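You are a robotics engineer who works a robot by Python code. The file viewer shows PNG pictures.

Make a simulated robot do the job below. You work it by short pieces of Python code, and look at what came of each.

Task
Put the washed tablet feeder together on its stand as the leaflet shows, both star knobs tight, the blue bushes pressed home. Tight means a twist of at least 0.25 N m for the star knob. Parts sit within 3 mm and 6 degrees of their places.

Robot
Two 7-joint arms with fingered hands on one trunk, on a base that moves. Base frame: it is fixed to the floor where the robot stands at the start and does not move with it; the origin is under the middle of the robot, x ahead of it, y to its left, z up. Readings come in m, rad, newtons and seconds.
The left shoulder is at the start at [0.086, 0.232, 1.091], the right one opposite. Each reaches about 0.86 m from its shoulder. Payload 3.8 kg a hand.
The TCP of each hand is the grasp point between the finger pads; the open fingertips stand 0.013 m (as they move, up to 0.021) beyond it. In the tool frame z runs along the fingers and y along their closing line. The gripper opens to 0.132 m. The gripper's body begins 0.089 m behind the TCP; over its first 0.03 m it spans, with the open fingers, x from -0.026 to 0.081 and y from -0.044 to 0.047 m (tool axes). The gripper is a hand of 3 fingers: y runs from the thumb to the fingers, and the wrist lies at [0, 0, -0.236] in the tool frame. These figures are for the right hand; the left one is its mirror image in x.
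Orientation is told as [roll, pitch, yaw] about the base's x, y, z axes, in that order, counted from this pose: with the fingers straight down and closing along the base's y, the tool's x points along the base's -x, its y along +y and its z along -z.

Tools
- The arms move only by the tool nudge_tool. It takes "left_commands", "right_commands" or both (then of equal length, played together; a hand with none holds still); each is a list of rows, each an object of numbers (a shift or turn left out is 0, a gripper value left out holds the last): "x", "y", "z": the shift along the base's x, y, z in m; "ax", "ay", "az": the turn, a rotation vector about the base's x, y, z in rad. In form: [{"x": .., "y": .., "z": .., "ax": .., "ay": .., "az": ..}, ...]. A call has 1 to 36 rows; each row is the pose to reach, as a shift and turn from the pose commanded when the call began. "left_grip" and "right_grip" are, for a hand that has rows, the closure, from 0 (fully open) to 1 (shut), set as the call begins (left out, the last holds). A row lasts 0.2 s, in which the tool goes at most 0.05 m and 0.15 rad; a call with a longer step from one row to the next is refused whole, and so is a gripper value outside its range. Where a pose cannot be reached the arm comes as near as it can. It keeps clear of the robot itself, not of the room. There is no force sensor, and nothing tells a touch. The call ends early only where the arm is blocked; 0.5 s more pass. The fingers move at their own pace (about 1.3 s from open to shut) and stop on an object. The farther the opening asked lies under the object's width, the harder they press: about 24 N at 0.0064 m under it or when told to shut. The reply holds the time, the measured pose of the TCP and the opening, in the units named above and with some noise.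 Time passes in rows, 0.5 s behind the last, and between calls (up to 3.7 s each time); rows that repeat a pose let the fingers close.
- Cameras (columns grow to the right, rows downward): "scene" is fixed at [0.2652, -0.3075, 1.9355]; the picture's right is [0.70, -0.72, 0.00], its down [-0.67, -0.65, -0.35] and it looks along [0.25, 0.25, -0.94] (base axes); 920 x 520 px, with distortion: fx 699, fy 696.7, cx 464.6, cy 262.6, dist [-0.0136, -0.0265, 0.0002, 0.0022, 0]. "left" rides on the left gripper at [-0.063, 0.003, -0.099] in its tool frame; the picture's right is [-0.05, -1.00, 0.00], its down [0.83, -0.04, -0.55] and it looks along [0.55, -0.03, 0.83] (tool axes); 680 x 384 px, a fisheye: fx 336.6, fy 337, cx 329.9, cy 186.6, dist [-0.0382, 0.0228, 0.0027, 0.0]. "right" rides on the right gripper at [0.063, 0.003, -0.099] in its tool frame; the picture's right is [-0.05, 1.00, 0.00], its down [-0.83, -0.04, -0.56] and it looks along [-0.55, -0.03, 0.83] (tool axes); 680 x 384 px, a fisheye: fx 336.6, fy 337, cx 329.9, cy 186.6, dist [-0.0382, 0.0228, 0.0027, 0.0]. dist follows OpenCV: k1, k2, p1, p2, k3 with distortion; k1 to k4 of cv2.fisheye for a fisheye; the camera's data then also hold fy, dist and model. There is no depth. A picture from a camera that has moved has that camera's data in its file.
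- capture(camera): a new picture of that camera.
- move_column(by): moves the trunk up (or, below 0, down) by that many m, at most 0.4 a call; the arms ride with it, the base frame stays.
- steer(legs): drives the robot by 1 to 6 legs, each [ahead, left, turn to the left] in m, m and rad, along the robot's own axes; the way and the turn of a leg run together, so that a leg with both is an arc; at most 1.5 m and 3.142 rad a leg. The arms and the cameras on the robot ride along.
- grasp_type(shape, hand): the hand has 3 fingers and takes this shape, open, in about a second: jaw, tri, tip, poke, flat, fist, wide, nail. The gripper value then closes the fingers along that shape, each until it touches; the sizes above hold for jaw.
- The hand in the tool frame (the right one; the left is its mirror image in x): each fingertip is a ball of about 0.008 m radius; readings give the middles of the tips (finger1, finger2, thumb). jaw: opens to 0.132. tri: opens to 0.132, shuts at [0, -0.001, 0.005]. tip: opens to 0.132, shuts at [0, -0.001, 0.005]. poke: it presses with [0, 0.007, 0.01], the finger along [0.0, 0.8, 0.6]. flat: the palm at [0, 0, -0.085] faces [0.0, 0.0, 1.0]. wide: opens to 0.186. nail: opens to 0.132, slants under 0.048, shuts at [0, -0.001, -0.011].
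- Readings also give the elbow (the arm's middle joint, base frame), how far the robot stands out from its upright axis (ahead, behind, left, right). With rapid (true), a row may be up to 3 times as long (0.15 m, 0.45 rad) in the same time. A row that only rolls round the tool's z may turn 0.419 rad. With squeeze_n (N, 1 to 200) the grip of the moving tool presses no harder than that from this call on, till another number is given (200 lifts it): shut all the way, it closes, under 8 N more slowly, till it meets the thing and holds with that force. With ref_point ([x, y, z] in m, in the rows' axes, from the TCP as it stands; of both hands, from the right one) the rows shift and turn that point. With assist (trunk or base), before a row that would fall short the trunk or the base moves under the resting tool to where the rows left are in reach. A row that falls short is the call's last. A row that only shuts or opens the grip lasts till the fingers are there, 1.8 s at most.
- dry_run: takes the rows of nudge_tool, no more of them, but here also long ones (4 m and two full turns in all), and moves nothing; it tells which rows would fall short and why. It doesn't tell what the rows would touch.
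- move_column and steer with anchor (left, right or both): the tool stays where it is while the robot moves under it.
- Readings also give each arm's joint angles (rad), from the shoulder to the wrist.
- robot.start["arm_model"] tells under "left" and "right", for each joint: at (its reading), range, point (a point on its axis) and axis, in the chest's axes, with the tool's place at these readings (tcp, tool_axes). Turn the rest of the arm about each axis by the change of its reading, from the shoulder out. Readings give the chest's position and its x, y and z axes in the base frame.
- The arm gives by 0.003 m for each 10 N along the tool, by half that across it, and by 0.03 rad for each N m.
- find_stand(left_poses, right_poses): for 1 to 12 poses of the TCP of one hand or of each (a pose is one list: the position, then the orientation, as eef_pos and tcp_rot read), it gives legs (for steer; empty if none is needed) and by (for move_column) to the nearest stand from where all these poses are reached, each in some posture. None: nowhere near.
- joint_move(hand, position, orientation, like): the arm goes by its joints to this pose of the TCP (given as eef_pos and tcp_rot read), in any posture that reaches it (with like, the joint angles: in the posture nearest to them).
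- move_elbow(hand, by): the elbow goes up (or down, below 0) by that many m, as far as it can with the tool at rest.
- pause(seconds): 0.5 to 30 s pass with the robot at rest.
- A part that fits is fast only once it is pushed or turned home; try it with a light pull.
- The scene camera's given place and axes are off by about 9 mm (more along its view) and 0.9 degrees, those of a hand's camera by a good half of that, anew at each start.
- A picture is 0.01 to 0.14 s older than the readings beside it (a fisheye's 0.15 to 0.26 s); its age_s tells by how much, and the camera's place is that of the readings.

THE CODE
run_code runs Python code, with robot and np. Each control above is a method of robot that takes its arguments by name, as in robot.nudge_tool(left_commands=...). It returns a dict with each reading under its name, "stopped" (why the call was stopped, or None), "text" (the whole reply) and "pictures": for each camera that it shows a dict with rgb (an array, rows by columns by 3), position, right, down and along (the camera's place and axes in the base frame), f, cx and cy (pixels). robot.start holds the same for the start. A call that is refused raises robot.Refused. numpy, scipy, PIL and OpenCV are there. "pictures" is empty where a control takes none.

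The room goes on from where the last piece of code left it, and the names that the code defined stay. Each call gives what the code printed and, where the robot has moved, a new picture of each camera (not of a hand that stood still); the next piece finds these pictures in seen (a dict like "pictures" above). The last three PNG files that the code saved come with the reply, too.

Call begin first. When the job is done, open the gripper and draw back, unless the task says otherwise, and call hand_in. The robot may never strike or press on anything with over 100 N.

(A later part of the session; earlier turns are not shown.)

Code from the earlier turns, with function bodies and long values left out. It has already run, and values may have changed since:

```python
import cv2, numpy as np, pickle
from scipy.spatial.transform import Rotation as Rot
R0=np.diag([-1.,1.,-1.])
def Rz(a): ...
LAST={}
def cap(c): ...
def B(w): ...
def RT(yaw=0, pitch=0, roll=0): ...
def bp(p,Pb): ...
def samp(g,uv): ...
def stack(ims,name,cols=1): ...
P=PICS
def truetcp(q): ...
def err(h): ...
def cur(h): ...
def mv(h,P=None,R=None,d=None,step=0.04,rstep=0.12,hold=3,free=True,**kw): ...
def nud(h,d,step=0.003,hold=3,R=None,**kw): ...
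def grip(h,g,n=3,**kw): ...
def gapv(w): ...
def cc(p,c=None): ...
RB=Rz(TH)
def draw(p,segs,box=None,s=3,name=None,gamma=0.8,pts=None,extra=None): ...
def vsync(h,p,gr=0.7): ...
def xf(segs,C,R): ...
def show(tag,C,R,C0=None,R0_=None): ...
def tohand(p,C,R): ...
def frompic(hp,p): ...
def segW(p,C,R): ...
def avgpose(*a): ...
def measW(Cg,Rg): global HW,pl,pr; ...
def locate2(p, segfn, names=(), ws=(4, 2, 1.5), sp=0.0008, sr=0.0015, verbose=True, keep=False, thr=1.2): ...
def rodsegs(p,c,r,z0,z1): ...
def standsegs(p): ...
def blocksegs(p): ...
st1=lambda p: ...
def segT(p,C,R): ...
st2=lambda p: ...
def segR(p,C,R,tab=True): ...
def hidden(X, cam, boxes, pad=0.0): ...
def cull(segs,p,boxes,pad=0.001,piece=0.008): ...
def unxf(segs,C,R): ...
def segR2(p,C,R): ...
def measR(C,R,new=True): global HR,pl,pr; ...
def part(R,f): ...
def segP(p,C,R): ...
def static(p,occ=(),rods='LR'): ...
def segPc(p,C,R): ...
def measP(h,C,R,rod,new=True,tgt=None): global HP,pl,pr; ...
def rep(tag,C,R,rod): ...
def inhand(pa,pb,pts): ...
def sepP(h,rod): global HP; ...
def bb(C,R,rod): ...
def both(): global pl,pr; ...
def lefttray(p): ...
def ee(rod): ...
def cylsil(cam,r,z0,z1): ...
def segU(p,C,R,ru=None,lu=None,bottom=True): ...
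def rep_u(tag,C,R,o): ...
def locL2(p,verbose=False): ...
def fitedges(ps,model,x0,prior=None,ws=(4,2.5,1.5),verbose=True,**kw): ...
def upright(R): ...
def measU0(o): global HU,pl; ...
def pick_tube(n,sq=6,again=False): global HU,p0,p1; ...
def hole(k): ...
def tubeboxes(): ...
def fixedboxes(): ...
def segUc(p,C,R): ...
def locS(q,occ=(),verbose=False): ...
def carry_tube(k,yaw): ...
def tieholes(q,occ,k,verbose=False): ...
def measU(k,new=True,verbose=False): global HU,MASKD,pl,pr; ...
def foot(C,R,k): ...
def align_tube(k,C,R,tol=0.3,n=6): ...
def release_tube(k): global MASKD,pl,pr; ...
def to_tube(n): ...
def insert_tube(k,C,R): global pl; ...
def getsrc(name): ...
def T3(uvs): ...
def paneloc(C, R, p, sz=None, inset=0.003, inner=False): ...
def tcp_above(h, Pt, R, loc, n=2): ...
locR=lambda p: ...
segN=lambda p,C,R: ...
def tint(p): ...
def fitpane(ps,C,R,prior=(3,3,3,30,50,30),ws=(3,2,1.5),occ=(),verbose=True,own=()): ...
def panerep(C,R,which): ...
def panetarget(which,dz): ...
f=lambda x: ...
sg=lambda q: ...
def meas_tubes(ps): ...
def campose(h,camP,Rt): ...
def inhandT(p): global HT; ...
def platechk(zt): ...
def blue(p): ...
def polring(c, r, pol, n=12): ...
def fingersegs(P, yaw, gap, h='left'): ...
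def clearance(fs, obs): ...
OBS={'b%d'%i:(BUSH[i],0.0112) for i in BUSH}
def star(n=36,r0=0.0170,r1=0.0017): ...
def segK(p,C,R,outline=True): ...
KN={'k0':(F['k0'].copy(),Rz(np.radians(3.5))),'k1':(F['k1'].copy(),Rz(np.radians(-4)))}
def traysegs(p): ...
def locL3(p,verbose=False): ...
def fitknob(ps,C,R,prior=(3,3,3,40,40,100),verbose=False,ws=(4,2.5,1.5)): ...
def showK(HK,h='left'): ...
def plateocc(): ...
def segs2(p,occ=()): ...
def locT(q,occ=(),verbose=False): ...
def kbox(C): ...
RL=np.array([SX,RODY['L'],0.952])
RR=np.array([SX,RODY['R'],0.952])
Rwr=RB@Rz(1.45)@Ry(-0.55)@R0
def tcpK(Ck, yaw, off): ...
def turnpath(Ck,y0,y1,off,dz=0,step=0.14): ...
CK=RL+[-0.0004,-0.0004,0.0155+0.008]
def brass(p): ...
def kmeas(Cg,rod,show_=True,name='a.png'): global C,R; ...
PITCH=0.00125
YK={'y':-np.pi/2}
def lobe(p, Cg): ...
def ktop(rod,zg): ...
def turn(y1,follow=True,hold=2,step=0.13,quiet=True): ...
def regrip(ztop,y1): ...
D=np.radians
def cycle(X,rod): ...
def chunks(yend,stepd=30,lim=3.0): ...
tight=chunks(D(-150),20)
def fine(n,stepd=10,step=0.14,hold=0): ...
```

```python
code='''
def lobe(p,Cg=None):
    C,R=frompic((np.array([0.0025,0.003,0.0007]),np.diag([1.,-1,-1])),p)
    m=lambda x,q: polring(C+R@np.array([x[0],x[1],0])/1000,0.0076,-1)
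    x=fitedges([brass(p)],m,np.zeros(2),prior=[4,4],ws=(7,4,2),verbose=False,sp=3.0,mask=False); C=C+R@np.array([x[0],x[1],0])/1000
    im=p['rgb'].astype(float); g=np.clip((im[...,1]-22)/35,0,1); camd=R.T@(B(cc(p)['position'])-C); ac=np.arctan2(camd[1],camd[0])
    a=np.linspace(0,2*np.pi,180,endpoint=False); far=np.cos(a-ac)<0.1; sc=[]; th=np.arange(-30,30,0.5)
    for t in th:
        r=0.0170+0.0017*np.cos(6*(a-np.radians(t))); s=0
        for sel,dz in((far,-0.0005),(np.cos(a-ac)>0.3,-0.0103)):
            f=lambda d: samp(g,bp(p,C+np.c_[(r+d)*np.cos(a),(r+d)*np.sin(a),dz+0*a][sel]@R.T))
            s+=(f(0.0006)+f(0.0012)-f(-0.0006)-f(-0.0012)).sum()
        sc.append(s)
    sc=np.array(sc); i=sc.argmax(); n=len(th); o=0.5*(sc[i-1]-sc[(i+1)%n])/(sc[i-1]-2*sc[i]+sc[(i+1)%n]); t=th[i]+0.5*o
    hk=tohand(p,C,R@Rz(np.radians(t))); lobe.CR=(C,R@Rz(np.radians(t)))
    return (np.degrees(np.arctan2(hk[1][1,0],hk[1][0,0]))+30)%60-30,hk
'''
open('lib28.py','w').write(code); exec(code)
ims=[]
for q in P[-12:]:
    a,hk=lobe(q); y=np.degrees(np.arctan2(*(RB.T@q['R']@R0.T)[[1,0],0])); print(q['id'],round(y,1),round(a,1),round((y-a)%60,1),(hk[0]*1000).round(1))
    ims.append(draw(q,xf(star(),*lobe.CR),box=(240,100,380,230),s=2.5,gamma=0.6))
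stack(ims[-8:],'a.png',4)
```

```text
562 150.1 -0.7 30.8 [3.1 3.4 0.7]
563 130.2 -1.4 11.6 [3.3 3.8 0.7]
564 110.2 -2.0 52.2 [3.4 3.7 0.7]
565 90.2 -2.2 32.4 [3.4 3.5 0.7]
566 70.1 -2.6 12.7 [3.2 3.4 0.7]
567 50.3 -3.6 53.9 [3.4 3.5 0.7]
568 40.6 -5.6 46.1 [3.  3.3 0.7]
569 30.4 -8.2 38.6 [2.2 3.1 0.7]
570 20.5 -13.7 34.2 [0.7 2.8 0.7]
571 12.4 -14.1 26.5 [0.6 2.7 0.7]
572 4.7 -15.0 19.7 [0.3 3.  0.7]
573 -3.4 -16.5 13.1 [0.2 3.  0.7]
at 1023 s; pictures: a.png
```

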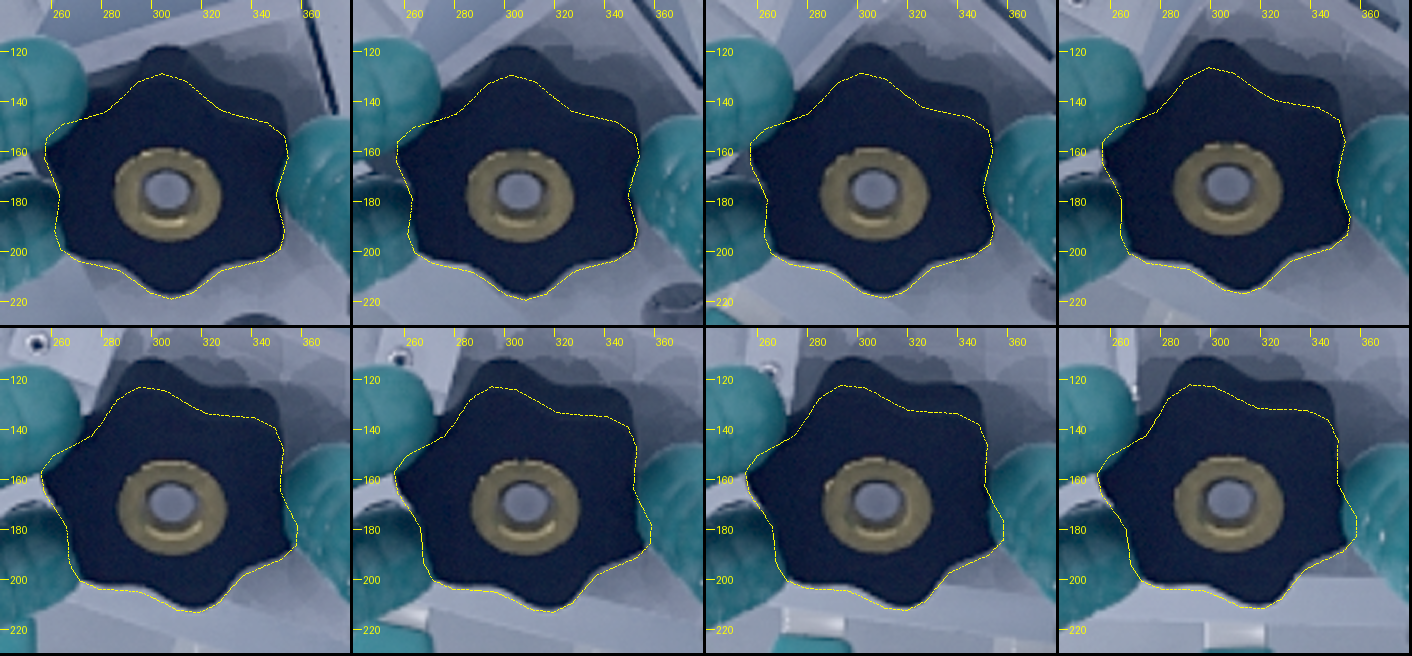

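```python
def fine(n,stepd=8,step=0.14,hold=1,lim=-24):
    for i in range(n):
        turn(YK['y']-D(stepd),hold=hold,step=step); e,er=err('left')
        q=cap('left'); a,hk=lobe(q,CK)
        print('  yaw',round(np.degrees(YK['y'])),'lobe',round(a,1),'abs',round((np.degrees(YK['y'])-a)%60,1),(hk[0]*1000).round(1),'err',e.round(1),er.round(0),'gap',LAST['left_finger_gap'],np.round(np.array(LAST['left_fingertips'])[:,1]*1000,1).tolist())
        if a<lim or a>8: break
fine(4,8)
```

```text
yaw -12 lobe -17.6 abs 5.6 [0.  2.9 0.7] err [-2.4  1.1  0.9] [2. 7. 9.] gap 0.0292 [23.2, 22.6, -21.6]
  yaw -20 lobe -19.7 abs 59.7 [-0.4  2.9  0.7] err [-1.9  3.1  0.3] [2. 2. 9.] gap 0.0295 [23.5, 22.6, -21.6]
  yaw -28 lobe -21.6 abs 53.6 [-0.3  3.   0.7] err [-1.9  3.5  0.1] [ 1. -0. 14.] gap 0.0298 [23.6, 22.6, -21.6]
  yaw -36 lobe -21.2 abs 45.2 [-0.3  3.   0.7] err [-0.7  1.8  0.4] [ 4.  5. 11.] gap 0.0299 [23.6, 22.6, -21.6]
at 1026 s; pictures: scene, left
```

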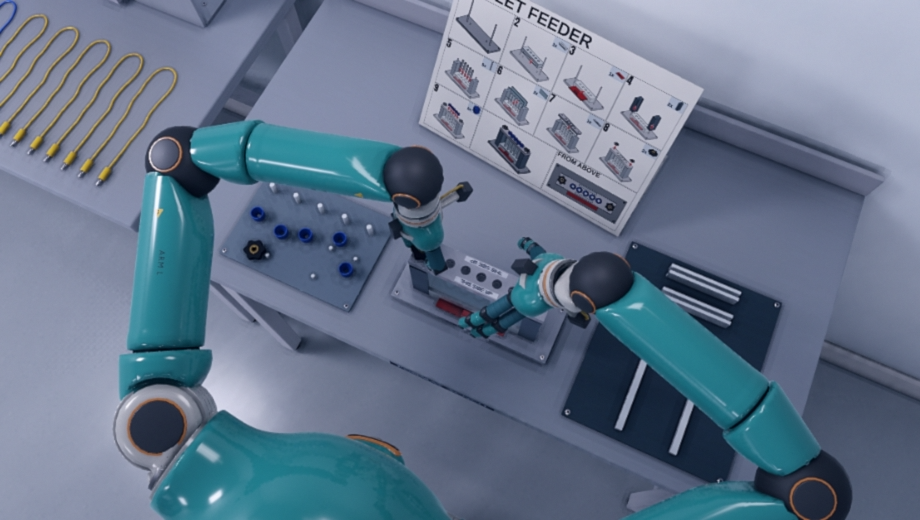

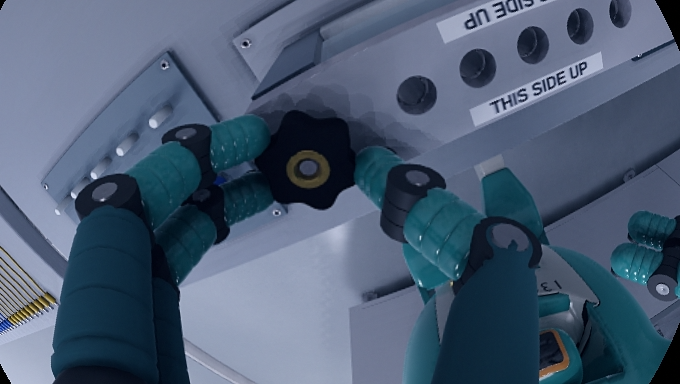

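```python
fine(2,8)
def springback():
    grip('left',1.0,n=2,quiet=True)
    q0=locT(cap('left'),[kbox(CK)]); a0,_=lobe(q0); R0v=truetcp(cc(q0))[1]; j0=np.array(LAST['left_joint angles']); e0=err('left')
    grip('left',gapv(0.048),n=5,quiet=True)
    q1=locT(cap('left'),[kbox(CK)]); a1,_=lobe(q1); R1v=truetcp(cc(q1))[1]; j1=np.array(LAST['left_joint angles']); e1=err('left')
    print('loaded',e0[0].round(1),e0[1].round(1),'free',e1[0].round(1),e1[1].round(1),'joints',((j1-j0)*1000).round(0),'vision',(B(Rot.from_matrix(R0v@R1v.T).as_rotvec())*1000).round(1),'lobe',round(a0,1),round(a1,1))
    print('twist N m ~',round((e0[1][2]-e1[1][2])/30,2))
    return a1
a1=springback()
```

```text
yaw -44 lobe -26.8 abs 42.8 [-1.3  3.5  0.7] err [-2.7  3.3 -0.5] [ 4.  3. 13.] gap 0.0303 [23.6, 21.5, -21.6]
loaded [-2.8  3.4 -0.6] [ 5.6  4.4 10.1] free [ 1.2  1.8 -0.3] [-1.4 -2.9  3.1] joints [  0.  -2.   0.  -5.  -5.  -4. -11.] vision [4.8 4.9 6.4] lobe -27.7 -28.7
twist N m ~ 0.23
at 1029 s; pictures: scene, left
```

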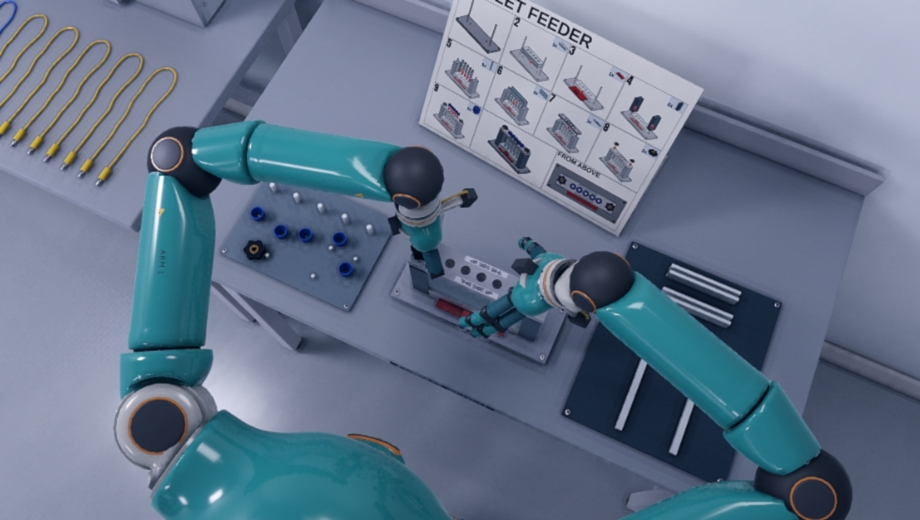

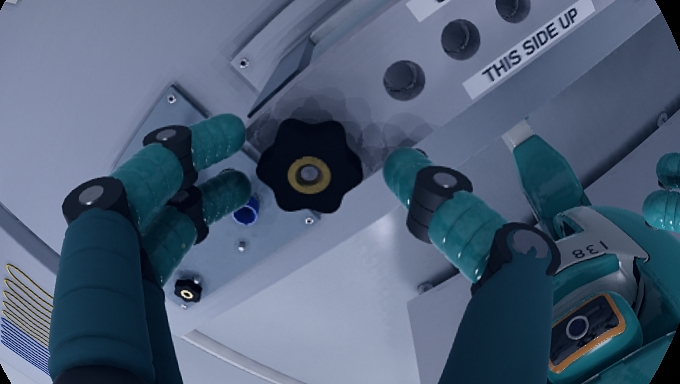

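```python
def snug(ystart,a_now,stroke=30,lead=-4,step=0.145):
    # hand is open at YK['y'] with lobe angle a_now; go to a yaw near ystart where the lobe angle is lead
    ab=np.degrees(YK['y'])-a_now; y=ab+lead; y+=60*round((ystart-y)/60)
    turn(D(y),follow=False,step=0.145)
    e0=err('left'); a,hk=lobe(cap('left')); print('free yaw',round(y,1),'lobe',round(a,1),'abs',round((y-a)%60,1),(hk[0]*1000).round(1),e0[0].round(1),e0[1].round(0))
    grip('left',1.0,n=4,squeeze_n=200,quiet=True)
    turn(D(y-stroke),hold=0,step=step); e=err('left'); j=np.array(LAST['left_joint angles'])
    grip('left',gapv(0.048),n=5,quiet=True); e1=err('left'); j1=np.array(LAST['left_joint angles'])
    a,hk=lobe(cap('left')); print('  loaded',e[0].round(1),e[1].round(0),'free',e1[0].round(1),e1[1].round(0),'dj7',round((j1-j)[6]*1000),'twist~',round((e[1][2]-e1[1][2])/30,2),'lobe',round(a,1),'abs',round((y-stroke-a)%60,1))
    return a
a1=snug(40,a1,stroke=32)
a1=snug(40,a1,stroke=32)
```

```text
free yaw 40.7 lobe -4.8 abs 45.5 [2.4 2.  0.7] [0.8 0.9 0.4] [3. 1. 6.]
  loaded [-4.7  0.6 -0.6] [1. 1. 6.] free [-0.1  1.3  1.1] [-1. -3.  1.] dj7 -16 twist~ 0.17 lobe 23.7 abs 45.0
free yaw 41.0 lobe -4.3 abs 45.3 [2.4 1.7 0.7] [0.2 1.5 1.1] [ 3. -2.  1.]
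  loaded [-5.3 -0.1  0.3] [6. 6. 8.] free [-0.1  2.  -0.3] [ 4. -1.  3.] dj7 -16 twist~ 0.17 lobe 24.5 abs 44.5
at 1043 s; pictures: scene, left
```

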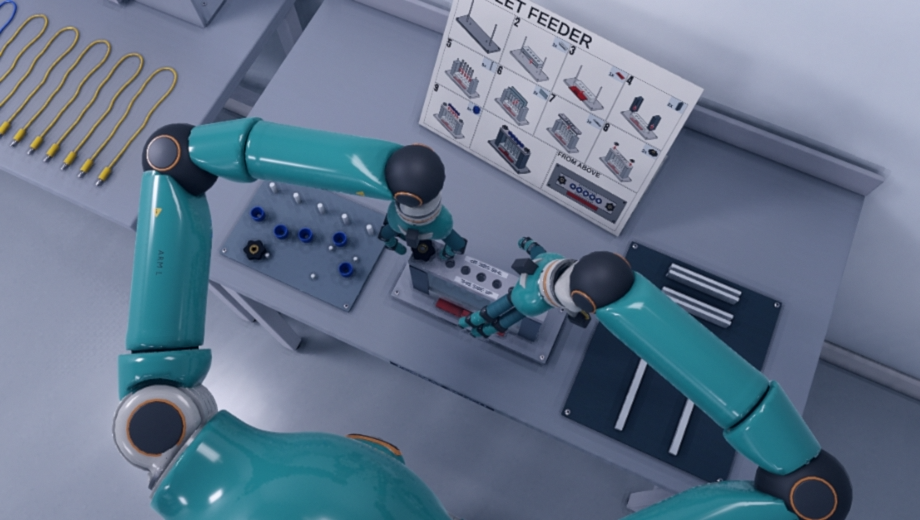

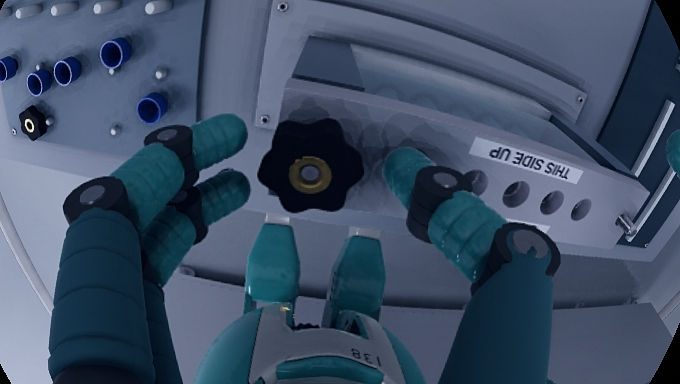

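```python
nud('left',(0,0,35),step=0.008,hold=0)
mv('left',(None,None,1.02),hold=0)
mv('left',(0.44,-0.02,1.0),RT(D(60)))
KL=ktop(RL,0.9535); print('knob L top',((KL-RL)*1000).round(2),ktop.n)
uv=bp(ktop.q,RL)[0].astype(int); draw(ktop.q,polring(KL,0.0076,1),box=(uv[0]-55,uv[1]-40,uv[0]+55,uv[1]+30),s=8,gamma=0.6,name='b.png')
yk=D(116); Ck,Rk=KN['k1']
mv('left',Ck+[0,0,0.07],RT(yk),grip=gapv(0.039))
mv('right',(0.465,-0.494,0.995),Rwr)
mv('right',(0.465,-0.494,0.985),Rwr)
p=tcp_above('left',Ck+[0,0,0.022],RT(yk),lambda q:locL3(q,True),n=2)
C,R=fitknob([p],Ck,Rk,prior=(2,2,0.3,3,3,100),verbose=True); show('knob',C,R)
draw(p,fitknob.m(p),s=6,name='a.png',pts=fitedges.E[0],gamma=0.6)
```

```text
left cmd [ 481.5 -171.5  989.1] err [ 0.   1.7 -0. ] [ 4. -1.  3.] gap 0.0471 t 1044.4
left cmd [ 481.1 -171.5 1020.4] err [-1.9  0.   1.8] [ 4. -1.  3.] gap 0.0471 t 1045.0
left cmd [ 440.   -19.4 1000.1] err [0.1 3.2 0.3] [-3. -1.  1.] gap 0.0471 t 1047.2
knob L top [ 0.23 -0.    2.11] 18
left cmd [401.3 121.4 891.9] err [0.6 0.9 0.1] [-2.  4.  1.] gap 0.0398 t 1049.7
right cmd [ 464.9 -493.9  995.4] err [-0.3  0.6  2.2] [3. 3. 0.] gap 0.1317 t 1051.5
right cmd [ 464.8 -493.9  985. ] err [-0.9  0.3 -0.2] [3. 3. 0.] gap 0.1317 t 1052.4
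loc 586 n 111 3 [ 0.  -0.9  0.2  0.5  0.2  0.9] med px 0.29
  vision TCP [403.5 121.9 842.5] cmd off [ 1.9  0.7 -1.2] [-2.4  2.7 -3.4]
loc 587 n 111 2 [-0.1  0.8  0.5  0.1  0.3  1.3] med px 0.28
  vision TCP [400.2 122.  845. ] cmd off [-1.   0.8  1.1] [ 2.3 -7.4 -1.4]
fit [ 0.05 -0.26 -0.28  1.38  0.75 -2.32] sd [0.06 0.11 0.22 2.83 2.89 6.21] n 98 med px 0.43
knob [401.27 120.97 821.64] rot [  1.4   0.8 -72.1]
at 1055 s; pictures: scene, right, left, b.png, a.png
```

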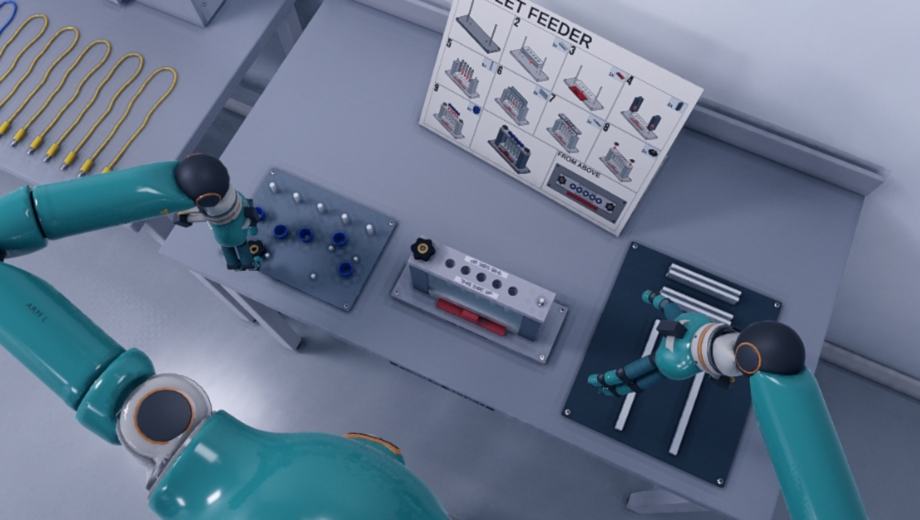

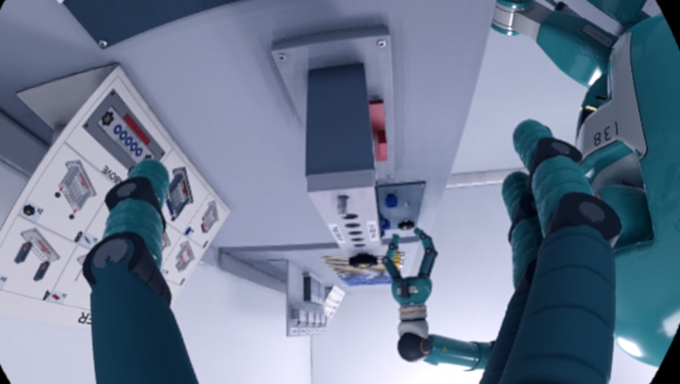

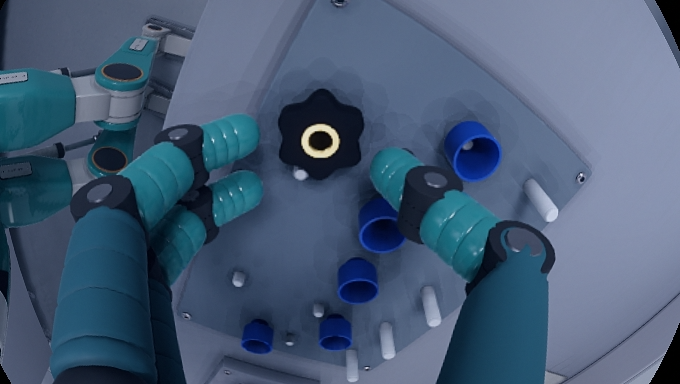

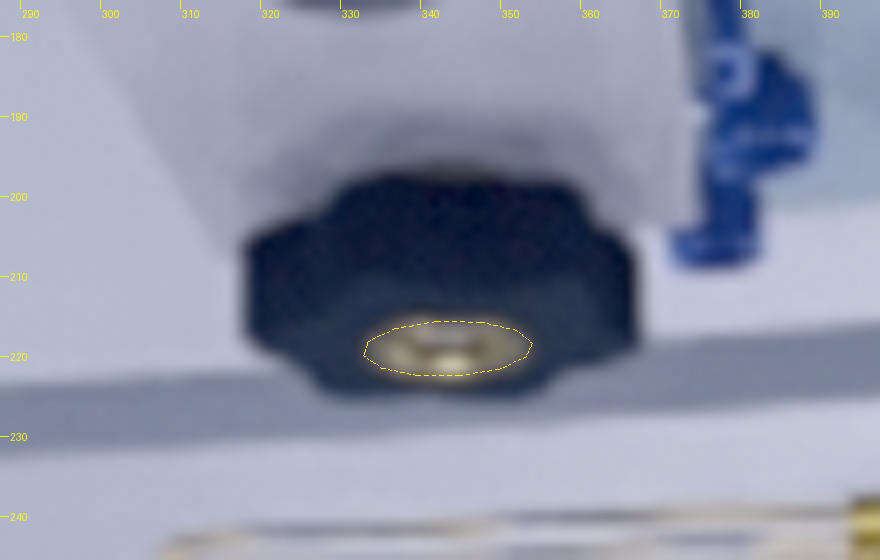

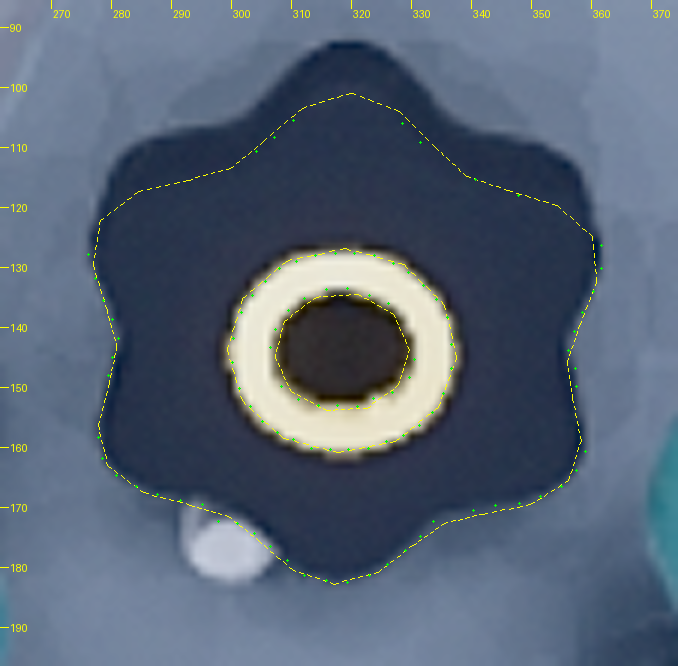

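```python
Rb=RB.T@RT(yk); Pg=C+[0,0,0.0004]-0.0018*Rb[:,1]-0.0012*Rb[:,0]
mv('left',Pg+[0,0,0.008],RT(yk),step=0.007,free=False,quiet=True)
p=locL3(cap('left'),True); vsync('left',p)
mv('left',Pg,RT(yk),step=0.004,free=False)
p0=locL3(cap('left'),True); t,Rt=truetcp(cc(p0)); print('tcp off',((t-Pg)*1000).round(1))
grip('left',1.0,n=5,squeeze_n=20)
del KN['k1']; del OBS['k1']
p1=locL3(cap('left'),True); C,R=fitknob([p1],C,R,prior=(2,2,0.5,20,20,200)); HK=tohand(p1,C,R); showK(HK)
nud('left',(0,0,30),step=0.006)
p2=cap('left'); p2['dc']=p1['dc'].copy(); C,R=fitknob([p2],*frompic(HK,p2),prior=(2,2,0.3,40,40,100),verbose=True); HK=tohand(p2,C,R); showK(HK)
mv('left',(None,None,1.01),step=0.03)
mv('left',(0.47,-0.30,1.01),RT(np.pi/2),step=0.03)
OFFK=np.array([HK[0][0]-0.0006,HK[0][1],-0.0005]); print(OFFK)
CK=RR+[0,0,0.0155+0.02]; mv('left',*tcpK(CK,np.pi/2,OFFK),step=0.02)
CK=RR+[0,0,0.0155+0.004]; mv('left',*tcpK(CK,np.pi/2,OFFK),step=0.006); YK['y']=np.pi/2
X=kmeas(CK,RR); print(LAST['left_joint angles'])
```

```text
loc 588 n 110 2 [-1.1  0.1 -0.2  1.  -0.4  2. ] med px 0.27
  vision TCP [401.8 122.3 830.5] cmd off [-0.5 -0.6  0.4] [-2.5  3.6  6.5]
left cmd [402.4 122.8 822. ] err [ 0.  -0.1 -0.6] [-3.  3.  1.] gap 0.0398 t 1057.9
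loc 589 n 112 1 [-0.1 -0.7  0.4  1.1  0.1  1.5] med px 0.26
tcp off [-0.3  0.2 -0.1]
left cmd [402.4 122.8 822. ] err [ 0.1  0.  -0.6] [-3.  3.  1.] gap 0.0314 t 1059.7
loc 590 n 92 1 [ 0.  -0.3  1.2  1.1 -0.3  1.2] med px 0.19
  knob in hand [ 1.76  2.19 -0.31] axis [19.2 11.7] lobe angle -1.1
left cmd [402.4 122.8 852. ] err [-1.  -1.8 -0.5] [-3.  3.  1.] gap 0.0314 t 1061.4
fit [ 0.06 -0.24 -0.21 16.35  6.1  -8.48] sd [0.06 0.13 0.21 6.98 8.1  6.67] n 88 med px 0.38
  knob in hand [ 2.    2.24 -0.11] axis [36.5 13.5] lobe angle -0.6
left cmd [ 402.2  122.9 1010. ] err [-1.   0.1  0. ] [-3.  3.  1.] gap 0.0309 t 1063.3
left cmd [ 470.3 -300.  1010.2] err [ 1.5 -0.2  1.2] [3. 1. 1.] gap 0.0308 t 1067.1
[ 0.0014  0.0022 -0.0005]
left cmd [ 482.1 -362.4  987.2] err [-0.3 -1.5  1. ] [ 3. -1.  1.] gap 0.0302 t 1068.6
left cmd [ 482.  -362.3  970.8] err [-0.8 -0.8 -1.1] [3. 1. 1.] gap 0.0302 t 1069.9
  knob in hand [ 1.73  1.84 -0.19] axis [ 9.3 19.4] lobe angle -1.3
  knob top [-0.12 -0.89 19.89] res [0. 0.] rot [ 15.  -14.4] cmd z 18.8
[2.358, 0.398, -1.34, 1.292, -1.271, 1.642, 1.408]
at 1070 s; pictures: scene, left, a.png
```

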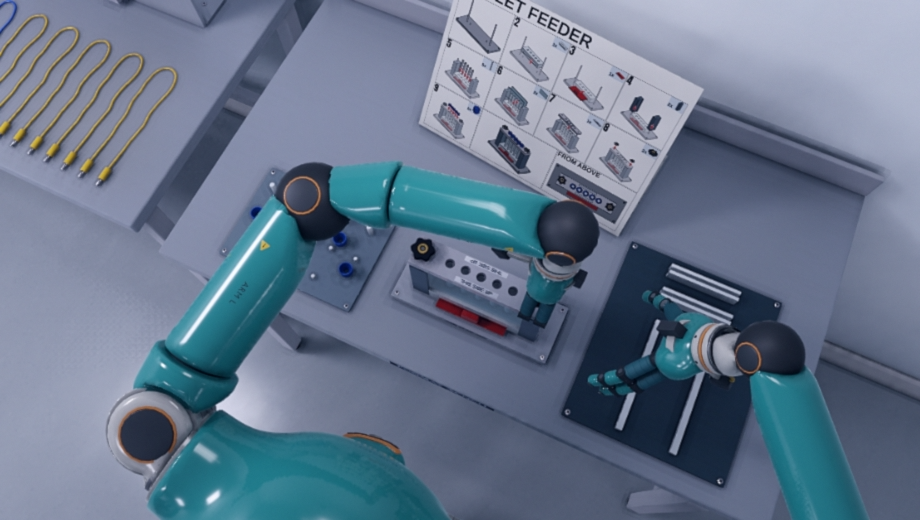

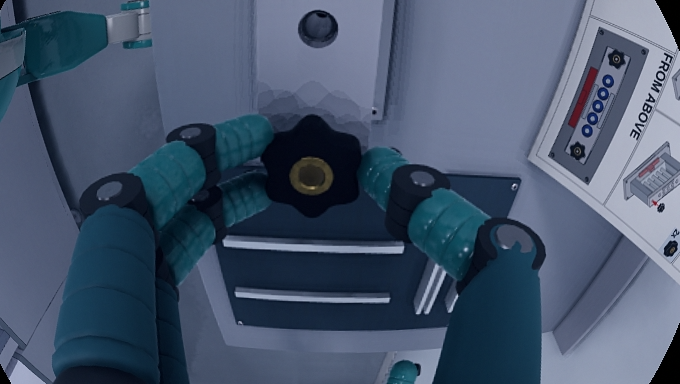

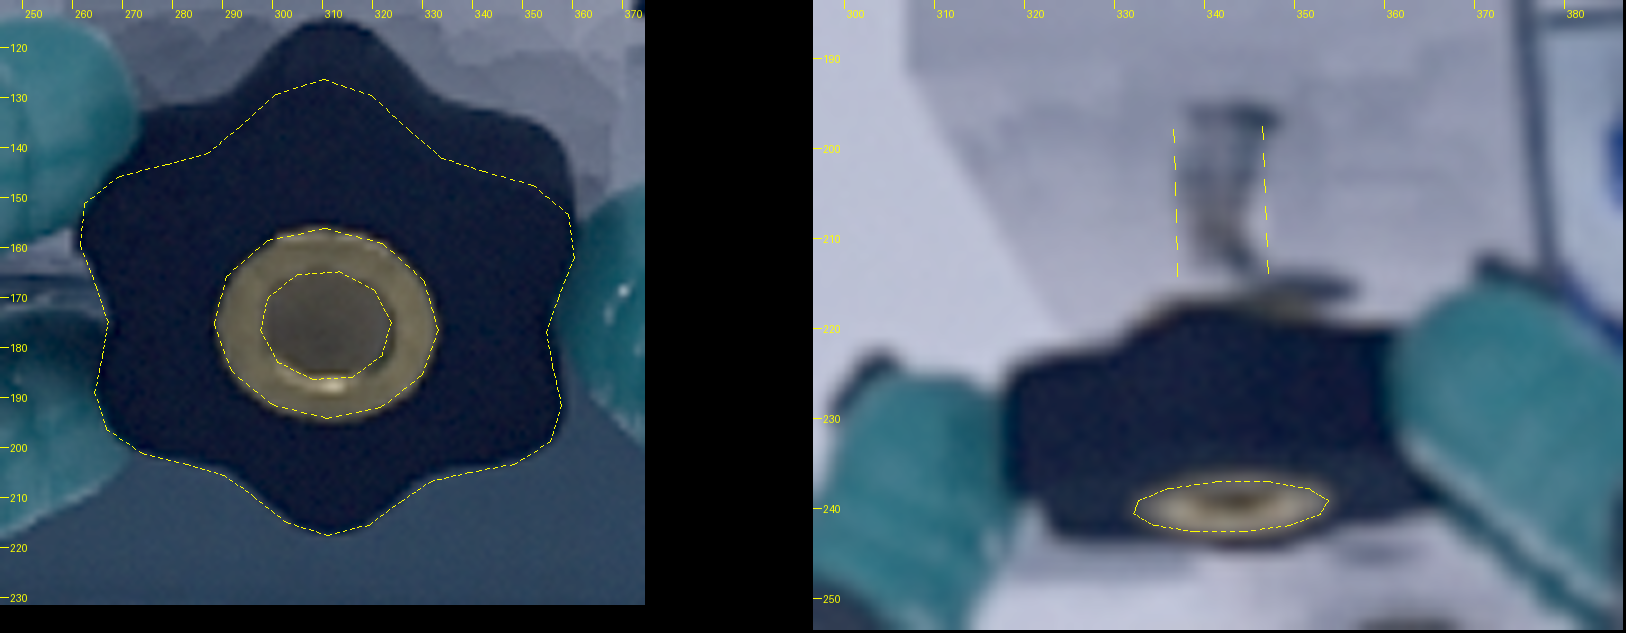

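```python
CK=cur('left')[0]+RB.T@RT(np.pi/2)@OFFK; CK+=[0.0001,0.0009,0]; dz0=X[2]-CK[2]; print(dz0)
for zt in(0.0165,0.0135,0.0105,0.008,0.0066):
    CK[2]=0.952+zt-dz0
    mv('left',*tcpK(CK,np.pi/2,OFFK),step=0.0012,free=False)
    X=kmeas(CK,RR)
    if X[2]-0.952-zt>0.0012: break
```

```text
0.0006134354834099742
left cmd [ 482.1 -361.4  967.4] err [-0.2  0.7  0.2] [3. 1. 1.] gap 0.0302 t 1071.2
  knob in hand [ 1.73  1.84 -0.21] axis [ 7.5 20. ] lobe angle -1.3
  knob top [ 0.54  0.33 15.87] res [0.3 0.2] rot [ 13.6 -15.5] cmd z 15.4
left cmd [ 482.1 -361.4  964.4] err [ 0.5 -0.1 -1.1] [3. 1. 1.] gap 0.0302 t 1072.5
  knob in hand [ 1.73  1.85 -0.23] axis [ 7.9 15.1] lobe angle -1.2
  knob top [ 0.46  0.88 12.85] res [0.2 0.1] rot [ 12.4 -10.2] cmd z 12.4
left cmd [ 482.1 -361.4  961.4] err [-0.3 -0.1  0.4] [3. 1. 1.] gap 0.0311 t 1073.8
  knob in hand [ 1.97  1.63 -0.18] axis [14.4  1.7] lobe angle -0.8
  knob top [ 0.26  0.15 10.31] res [0.4 0.2] rot [16.6  5. ] cmd z 9.4
left cmd [ 482.1 -361.4  958.9] err [-0.6 -0.4 -1.1] [3. 1. 1.] gap 0.0312 t 1075.1
  knob in hand [ 2.08  1.54 -0.25] axis [15.9 -5.3] lobe angle -0.7
  knob top [ 0.07 -0.43  7.81] res [0.4 0.2] rot [15.  11.9] cmd z 6.9
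left cmd [ 482.1 -361.4  957.5] err [-0.2 -0.2 -0.2] [3. 1. 1.] gap 0.0314 t 1076.2
  knob in hand [ 2.42  1.89 -0.29] axis [ 9.5 -0.7] lobe angle -1.0
  knob top [ 0.15 -0.34  7.78] res [0.6 0.3] rot [9.4 6.6] cmd z 5.5
at 1076 s; pictures: scene, left, a.png
```

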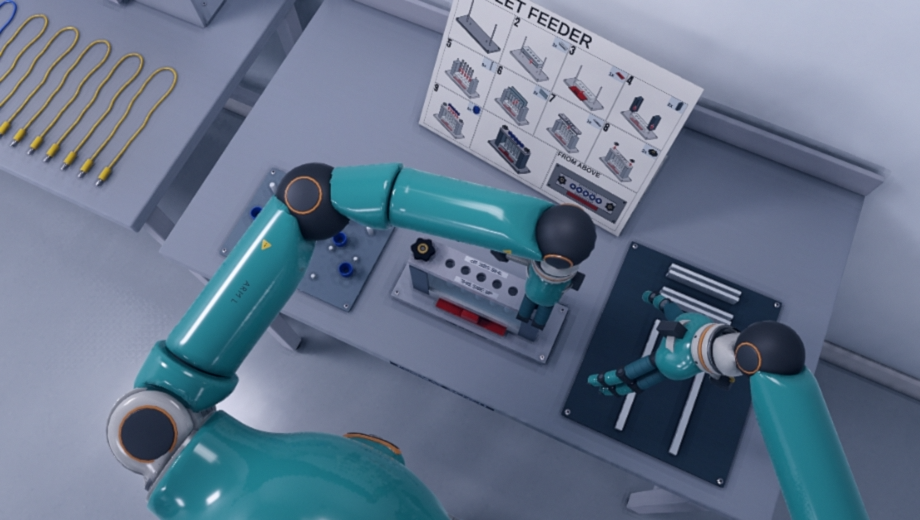

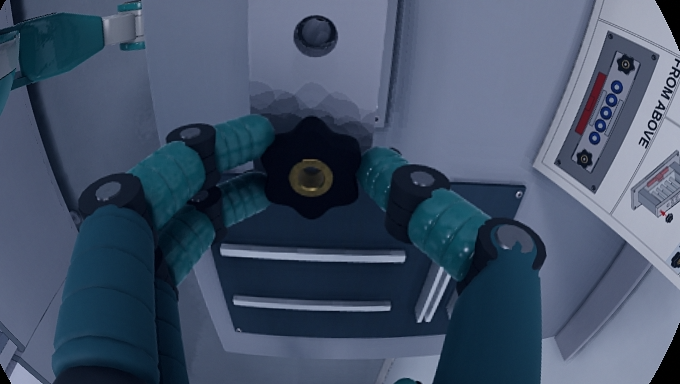

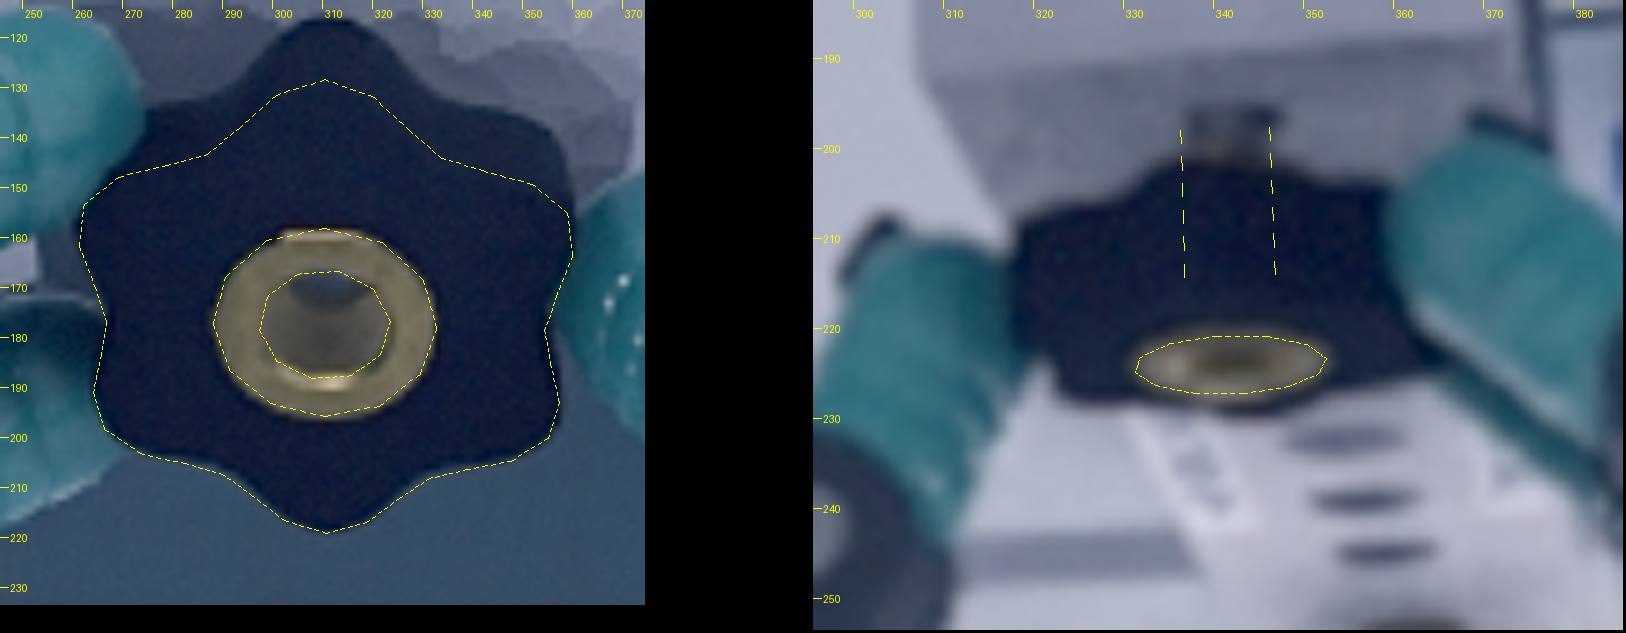

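```python
CK[2]+=0.0003; CK[:2]+=[-0.0002,-0.0004]
turn(D(-90),quiet=False); X=kmeas(CK,RR)
OFFK=np.array([0.0017,0.00235,-0.0007])
if X[2]-0.952<0.0075:
    for i in range(3):
        X2=cycle(X,RR)
        if X2 is None: break
        X=X2
```

```text
left cmd [ 477.4 -364.6  957.2] err [0.  1.3 0.1] [-2. -4. -4.] gap 0.0305 t 1082.0
  knob in hand [ 2.27  2.68 -0.02] axis [16.4 11.9] lobe angle -4.9
  knob top [-0.13  0.07  6.99] res [0.9 0.4] rot [ 7.8 26.7] cmd z 5.2
  end of stroke: lobe -4.9 [-3.  3. -4.]
  before grip: lobe -4.4 [2.6 2.1 0.7]
  gripped: lobe -4.6 [3.1 2.5 0.7] gap 0.0306
left cmd [ 477.3 -364.9  958.7] err [ 1.7 -0.8 -2.3] [-2. -3. -5.] gap 0.0298 t 1103.0
  knob in hand [2.1  2.56 0.06] axis [ 34.7 -12.5] lobe angle -7.8
  knob top [-0.2   0.07  5.91] res [0.4 0.2] rot [-28.7  43.8] cmd z 6.7
  end of stroke: lobe -7.8 [-4. -1. -4.]
SLIP
at 1105 s; pictures: scene, left, a.png
```

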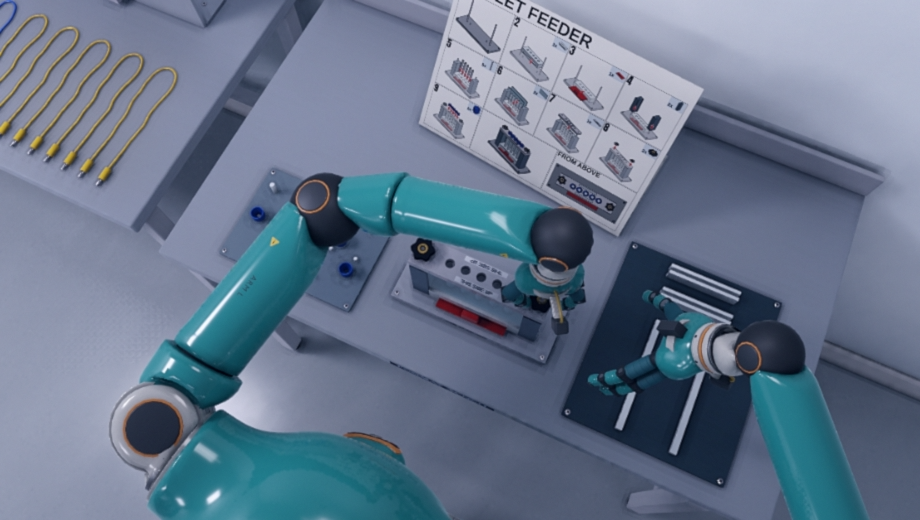

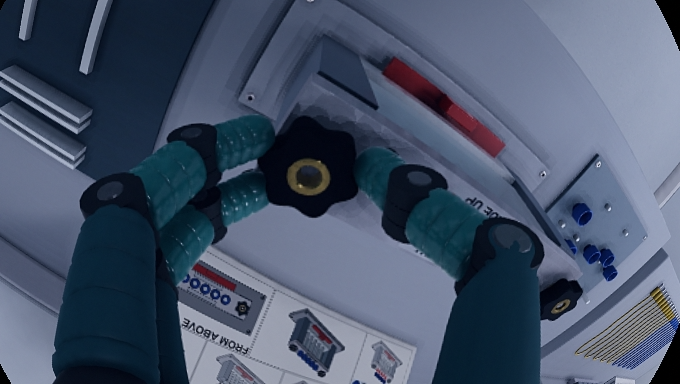

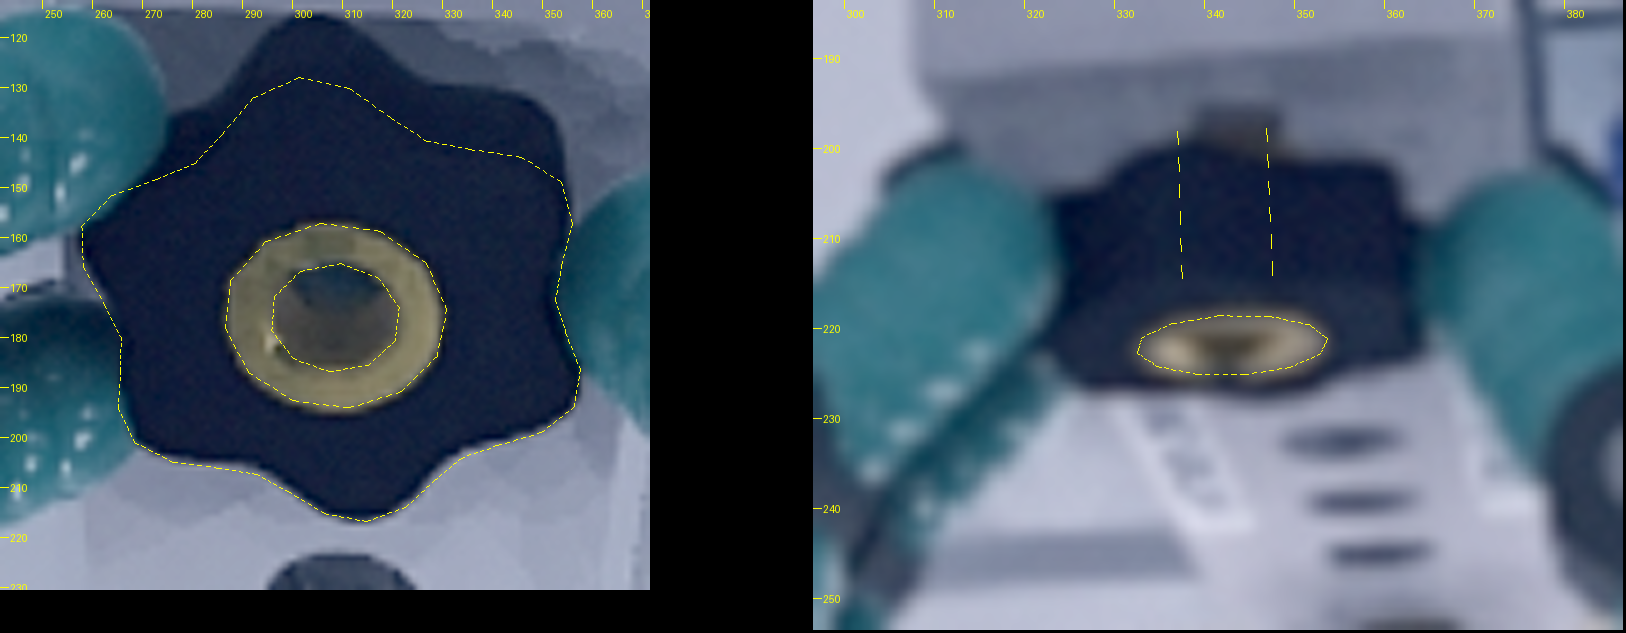

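```python
def regrip2(ztop,near=150):
    grip('left',gapv(0.046),n=3,quiet=True)
    a,hk=lobe(cap('left')); ab=np.degrees(YK['y'])-a; y=ab-1; y+=60*round((near-y)/60)
    CK[2]=ztop+0.0014
    turn(D(y),follow=False,step=0.145)
    a,hk=lobe(cap('left')); print('  before grip: yaw',round(y,1),'lobe',round(a,1),(hk[0]*1000).round(1))
    grip('left',1.0,n=4,squeeze_n=200,quiet=True)
zk=X[2]-PITCH/6
for i in range(2):
    regrip2(zk)
    turn(D(-90),quiet=False); X=kmeas(CK,RR)
    turn(D(-150)); a,hk=lobe(cap('left')); print('  end: lobe',round(a,1),err('left')[1].round(0)); zk=X[2]-PITCH/6
    if a<-10: break
```

```text
before grip: yaw 156.4 lobe -1.2 [2.4 2.9 0.7]
left cmd [ 477.3 -364.9  957.5] err [ 1.1 -1.5 -0.8] [-3. -2. -7.] gap 0.0297 t 1124.7
  knob in hand [3.25 2.57 0.1 ] axis [57.7 19.1] lobe angle -1.6
  knob top [-0.28  0.25  4.87] res [0.1 0. ] rot [ 5.8 84.2] cmd z 5.5
  end: lobe -1.1 [ 1.  2. -4.]
  before grip: yaw 149.5 lobe -1.1 [3.8 2.6 0.7]
left cmd [ 477.3 -364.9  956.5] err [-0.5 -1.4 -0.9] [-4. -4. -3.] gap 0.0292 t 1146.2
  knob in hand [3.83 2.94 0.2 ] axis [51.6 19.2] lobe angle -1.4
  knob top [-0.01  0.46  3.5 ] res [0.5 0.2] rot [ 4.  77.9] cmd z 4.5
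  end: lobe -1.3 [ 2.  2. -5.]
at 1149 s; pictures: scene, a.png
```

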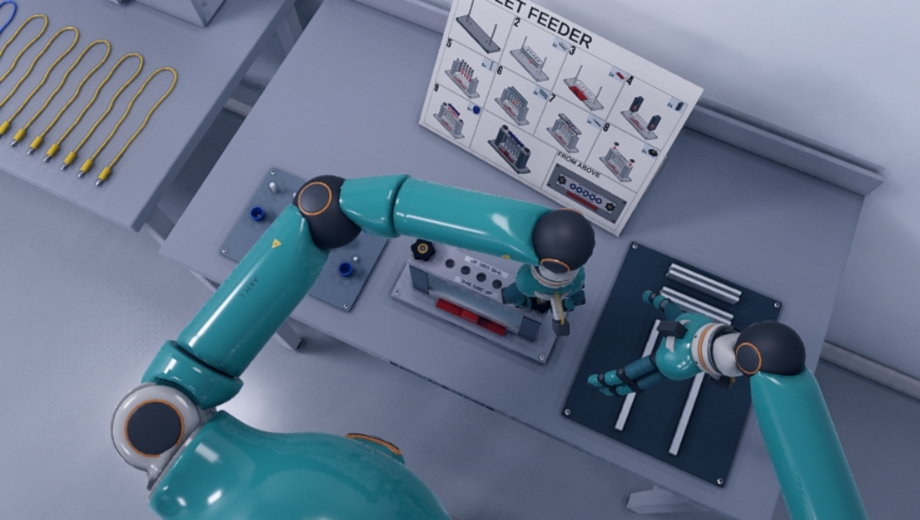

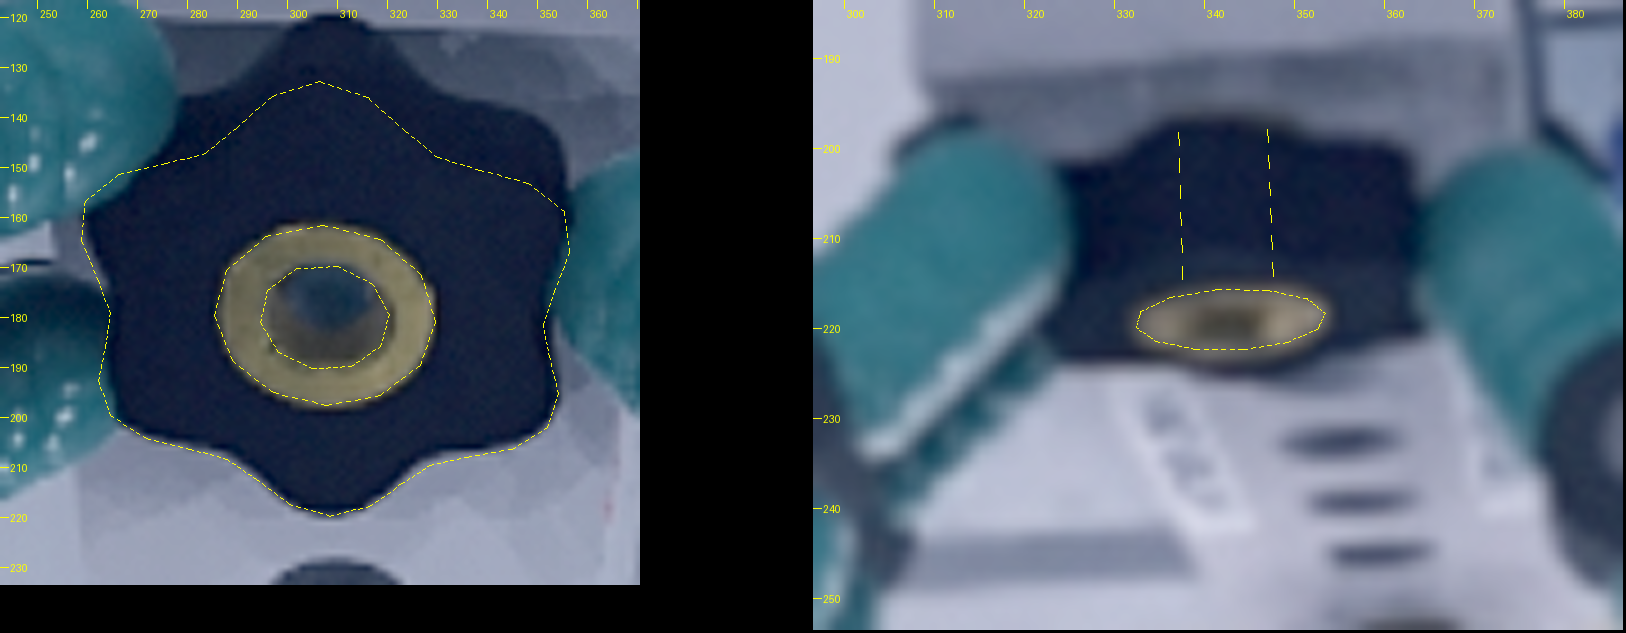

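```python
zk=0.952+0.0034
regrip2(zk)
tight=chunks(D(-150),60,lim=5)
if not tight:
    regrip2(zk-0.00105)
    tight=chunks(D(-150),20,lim=5)
print(tight)
```

```text
before grip: yaw 149.8 lobe -1.1 [2.9 1.7 0.7]
  yaw 90 lobe -1.0 [3.7 2.1 0.7] err [ 0.8  1.1 -1.5] [ 4. -0.  2.] gap 0.0304
  yaw 30 lobe -1.1 [3.7 2.1 0.7] err [ 0.1  1.9 -0.4] [ 5. -1.  1.] gap 0.0304
  yaw -30 lobe -1.4 [3.7 2.5 0.7] err [ 2.2  0.1 -2.2] [-2. -1. -5.] gap 0.0298
  yaw -90 lobe -1.2 [4.  2.5 0.7] err [ 0.4 -1.2 -1.7] [-3.  1. -2.] gap 0.0299
  yaw -150 lobe -1.2 [4.7 2.4 0.7] err [-0.7 -1.4 -1.4] [-1.  0. -5.] gap 0.0287
  before grip: yaw 149.7 lobe -1.9 [3.1 2.8 0.7]
  yaw 130 lobe -1.9 [3.6 2.7 0.7] err [-0.9  1.3  0.6] [ 3. -2.  2.] gap 0.0296
  yaw 110 lobe -1.9 [3.6 2.8 0.7] err [ 1.   0.9 -0.3] [ 4.  0. -1.] gap 0.0296
  yaw 90 lobe -2.1 [3.6 2.8 0.7] err [ 0.8  1.4 -0.2] [-2. -4. -2.] gap 0.0296
  yaw 70 lobe -2.6 [3.6 2.8 0.7] err [ 1.4  0.7 -0.9] [ 1. -1.  3.] gap 0.0296
  yaw 50 lobe -3.9 [3.4 3.1 0.7] err [ 2.9  1.1 -0.7] [ 4. -0.  4.] gap 0.0296
  yaw 30 lobe -8.6 [2.4 3.1 0.7] err [-0.5 -0.  -0.8] [2. 4. 8.] gap 0.0288
True
at 1191 s; pictures: scene, left
```

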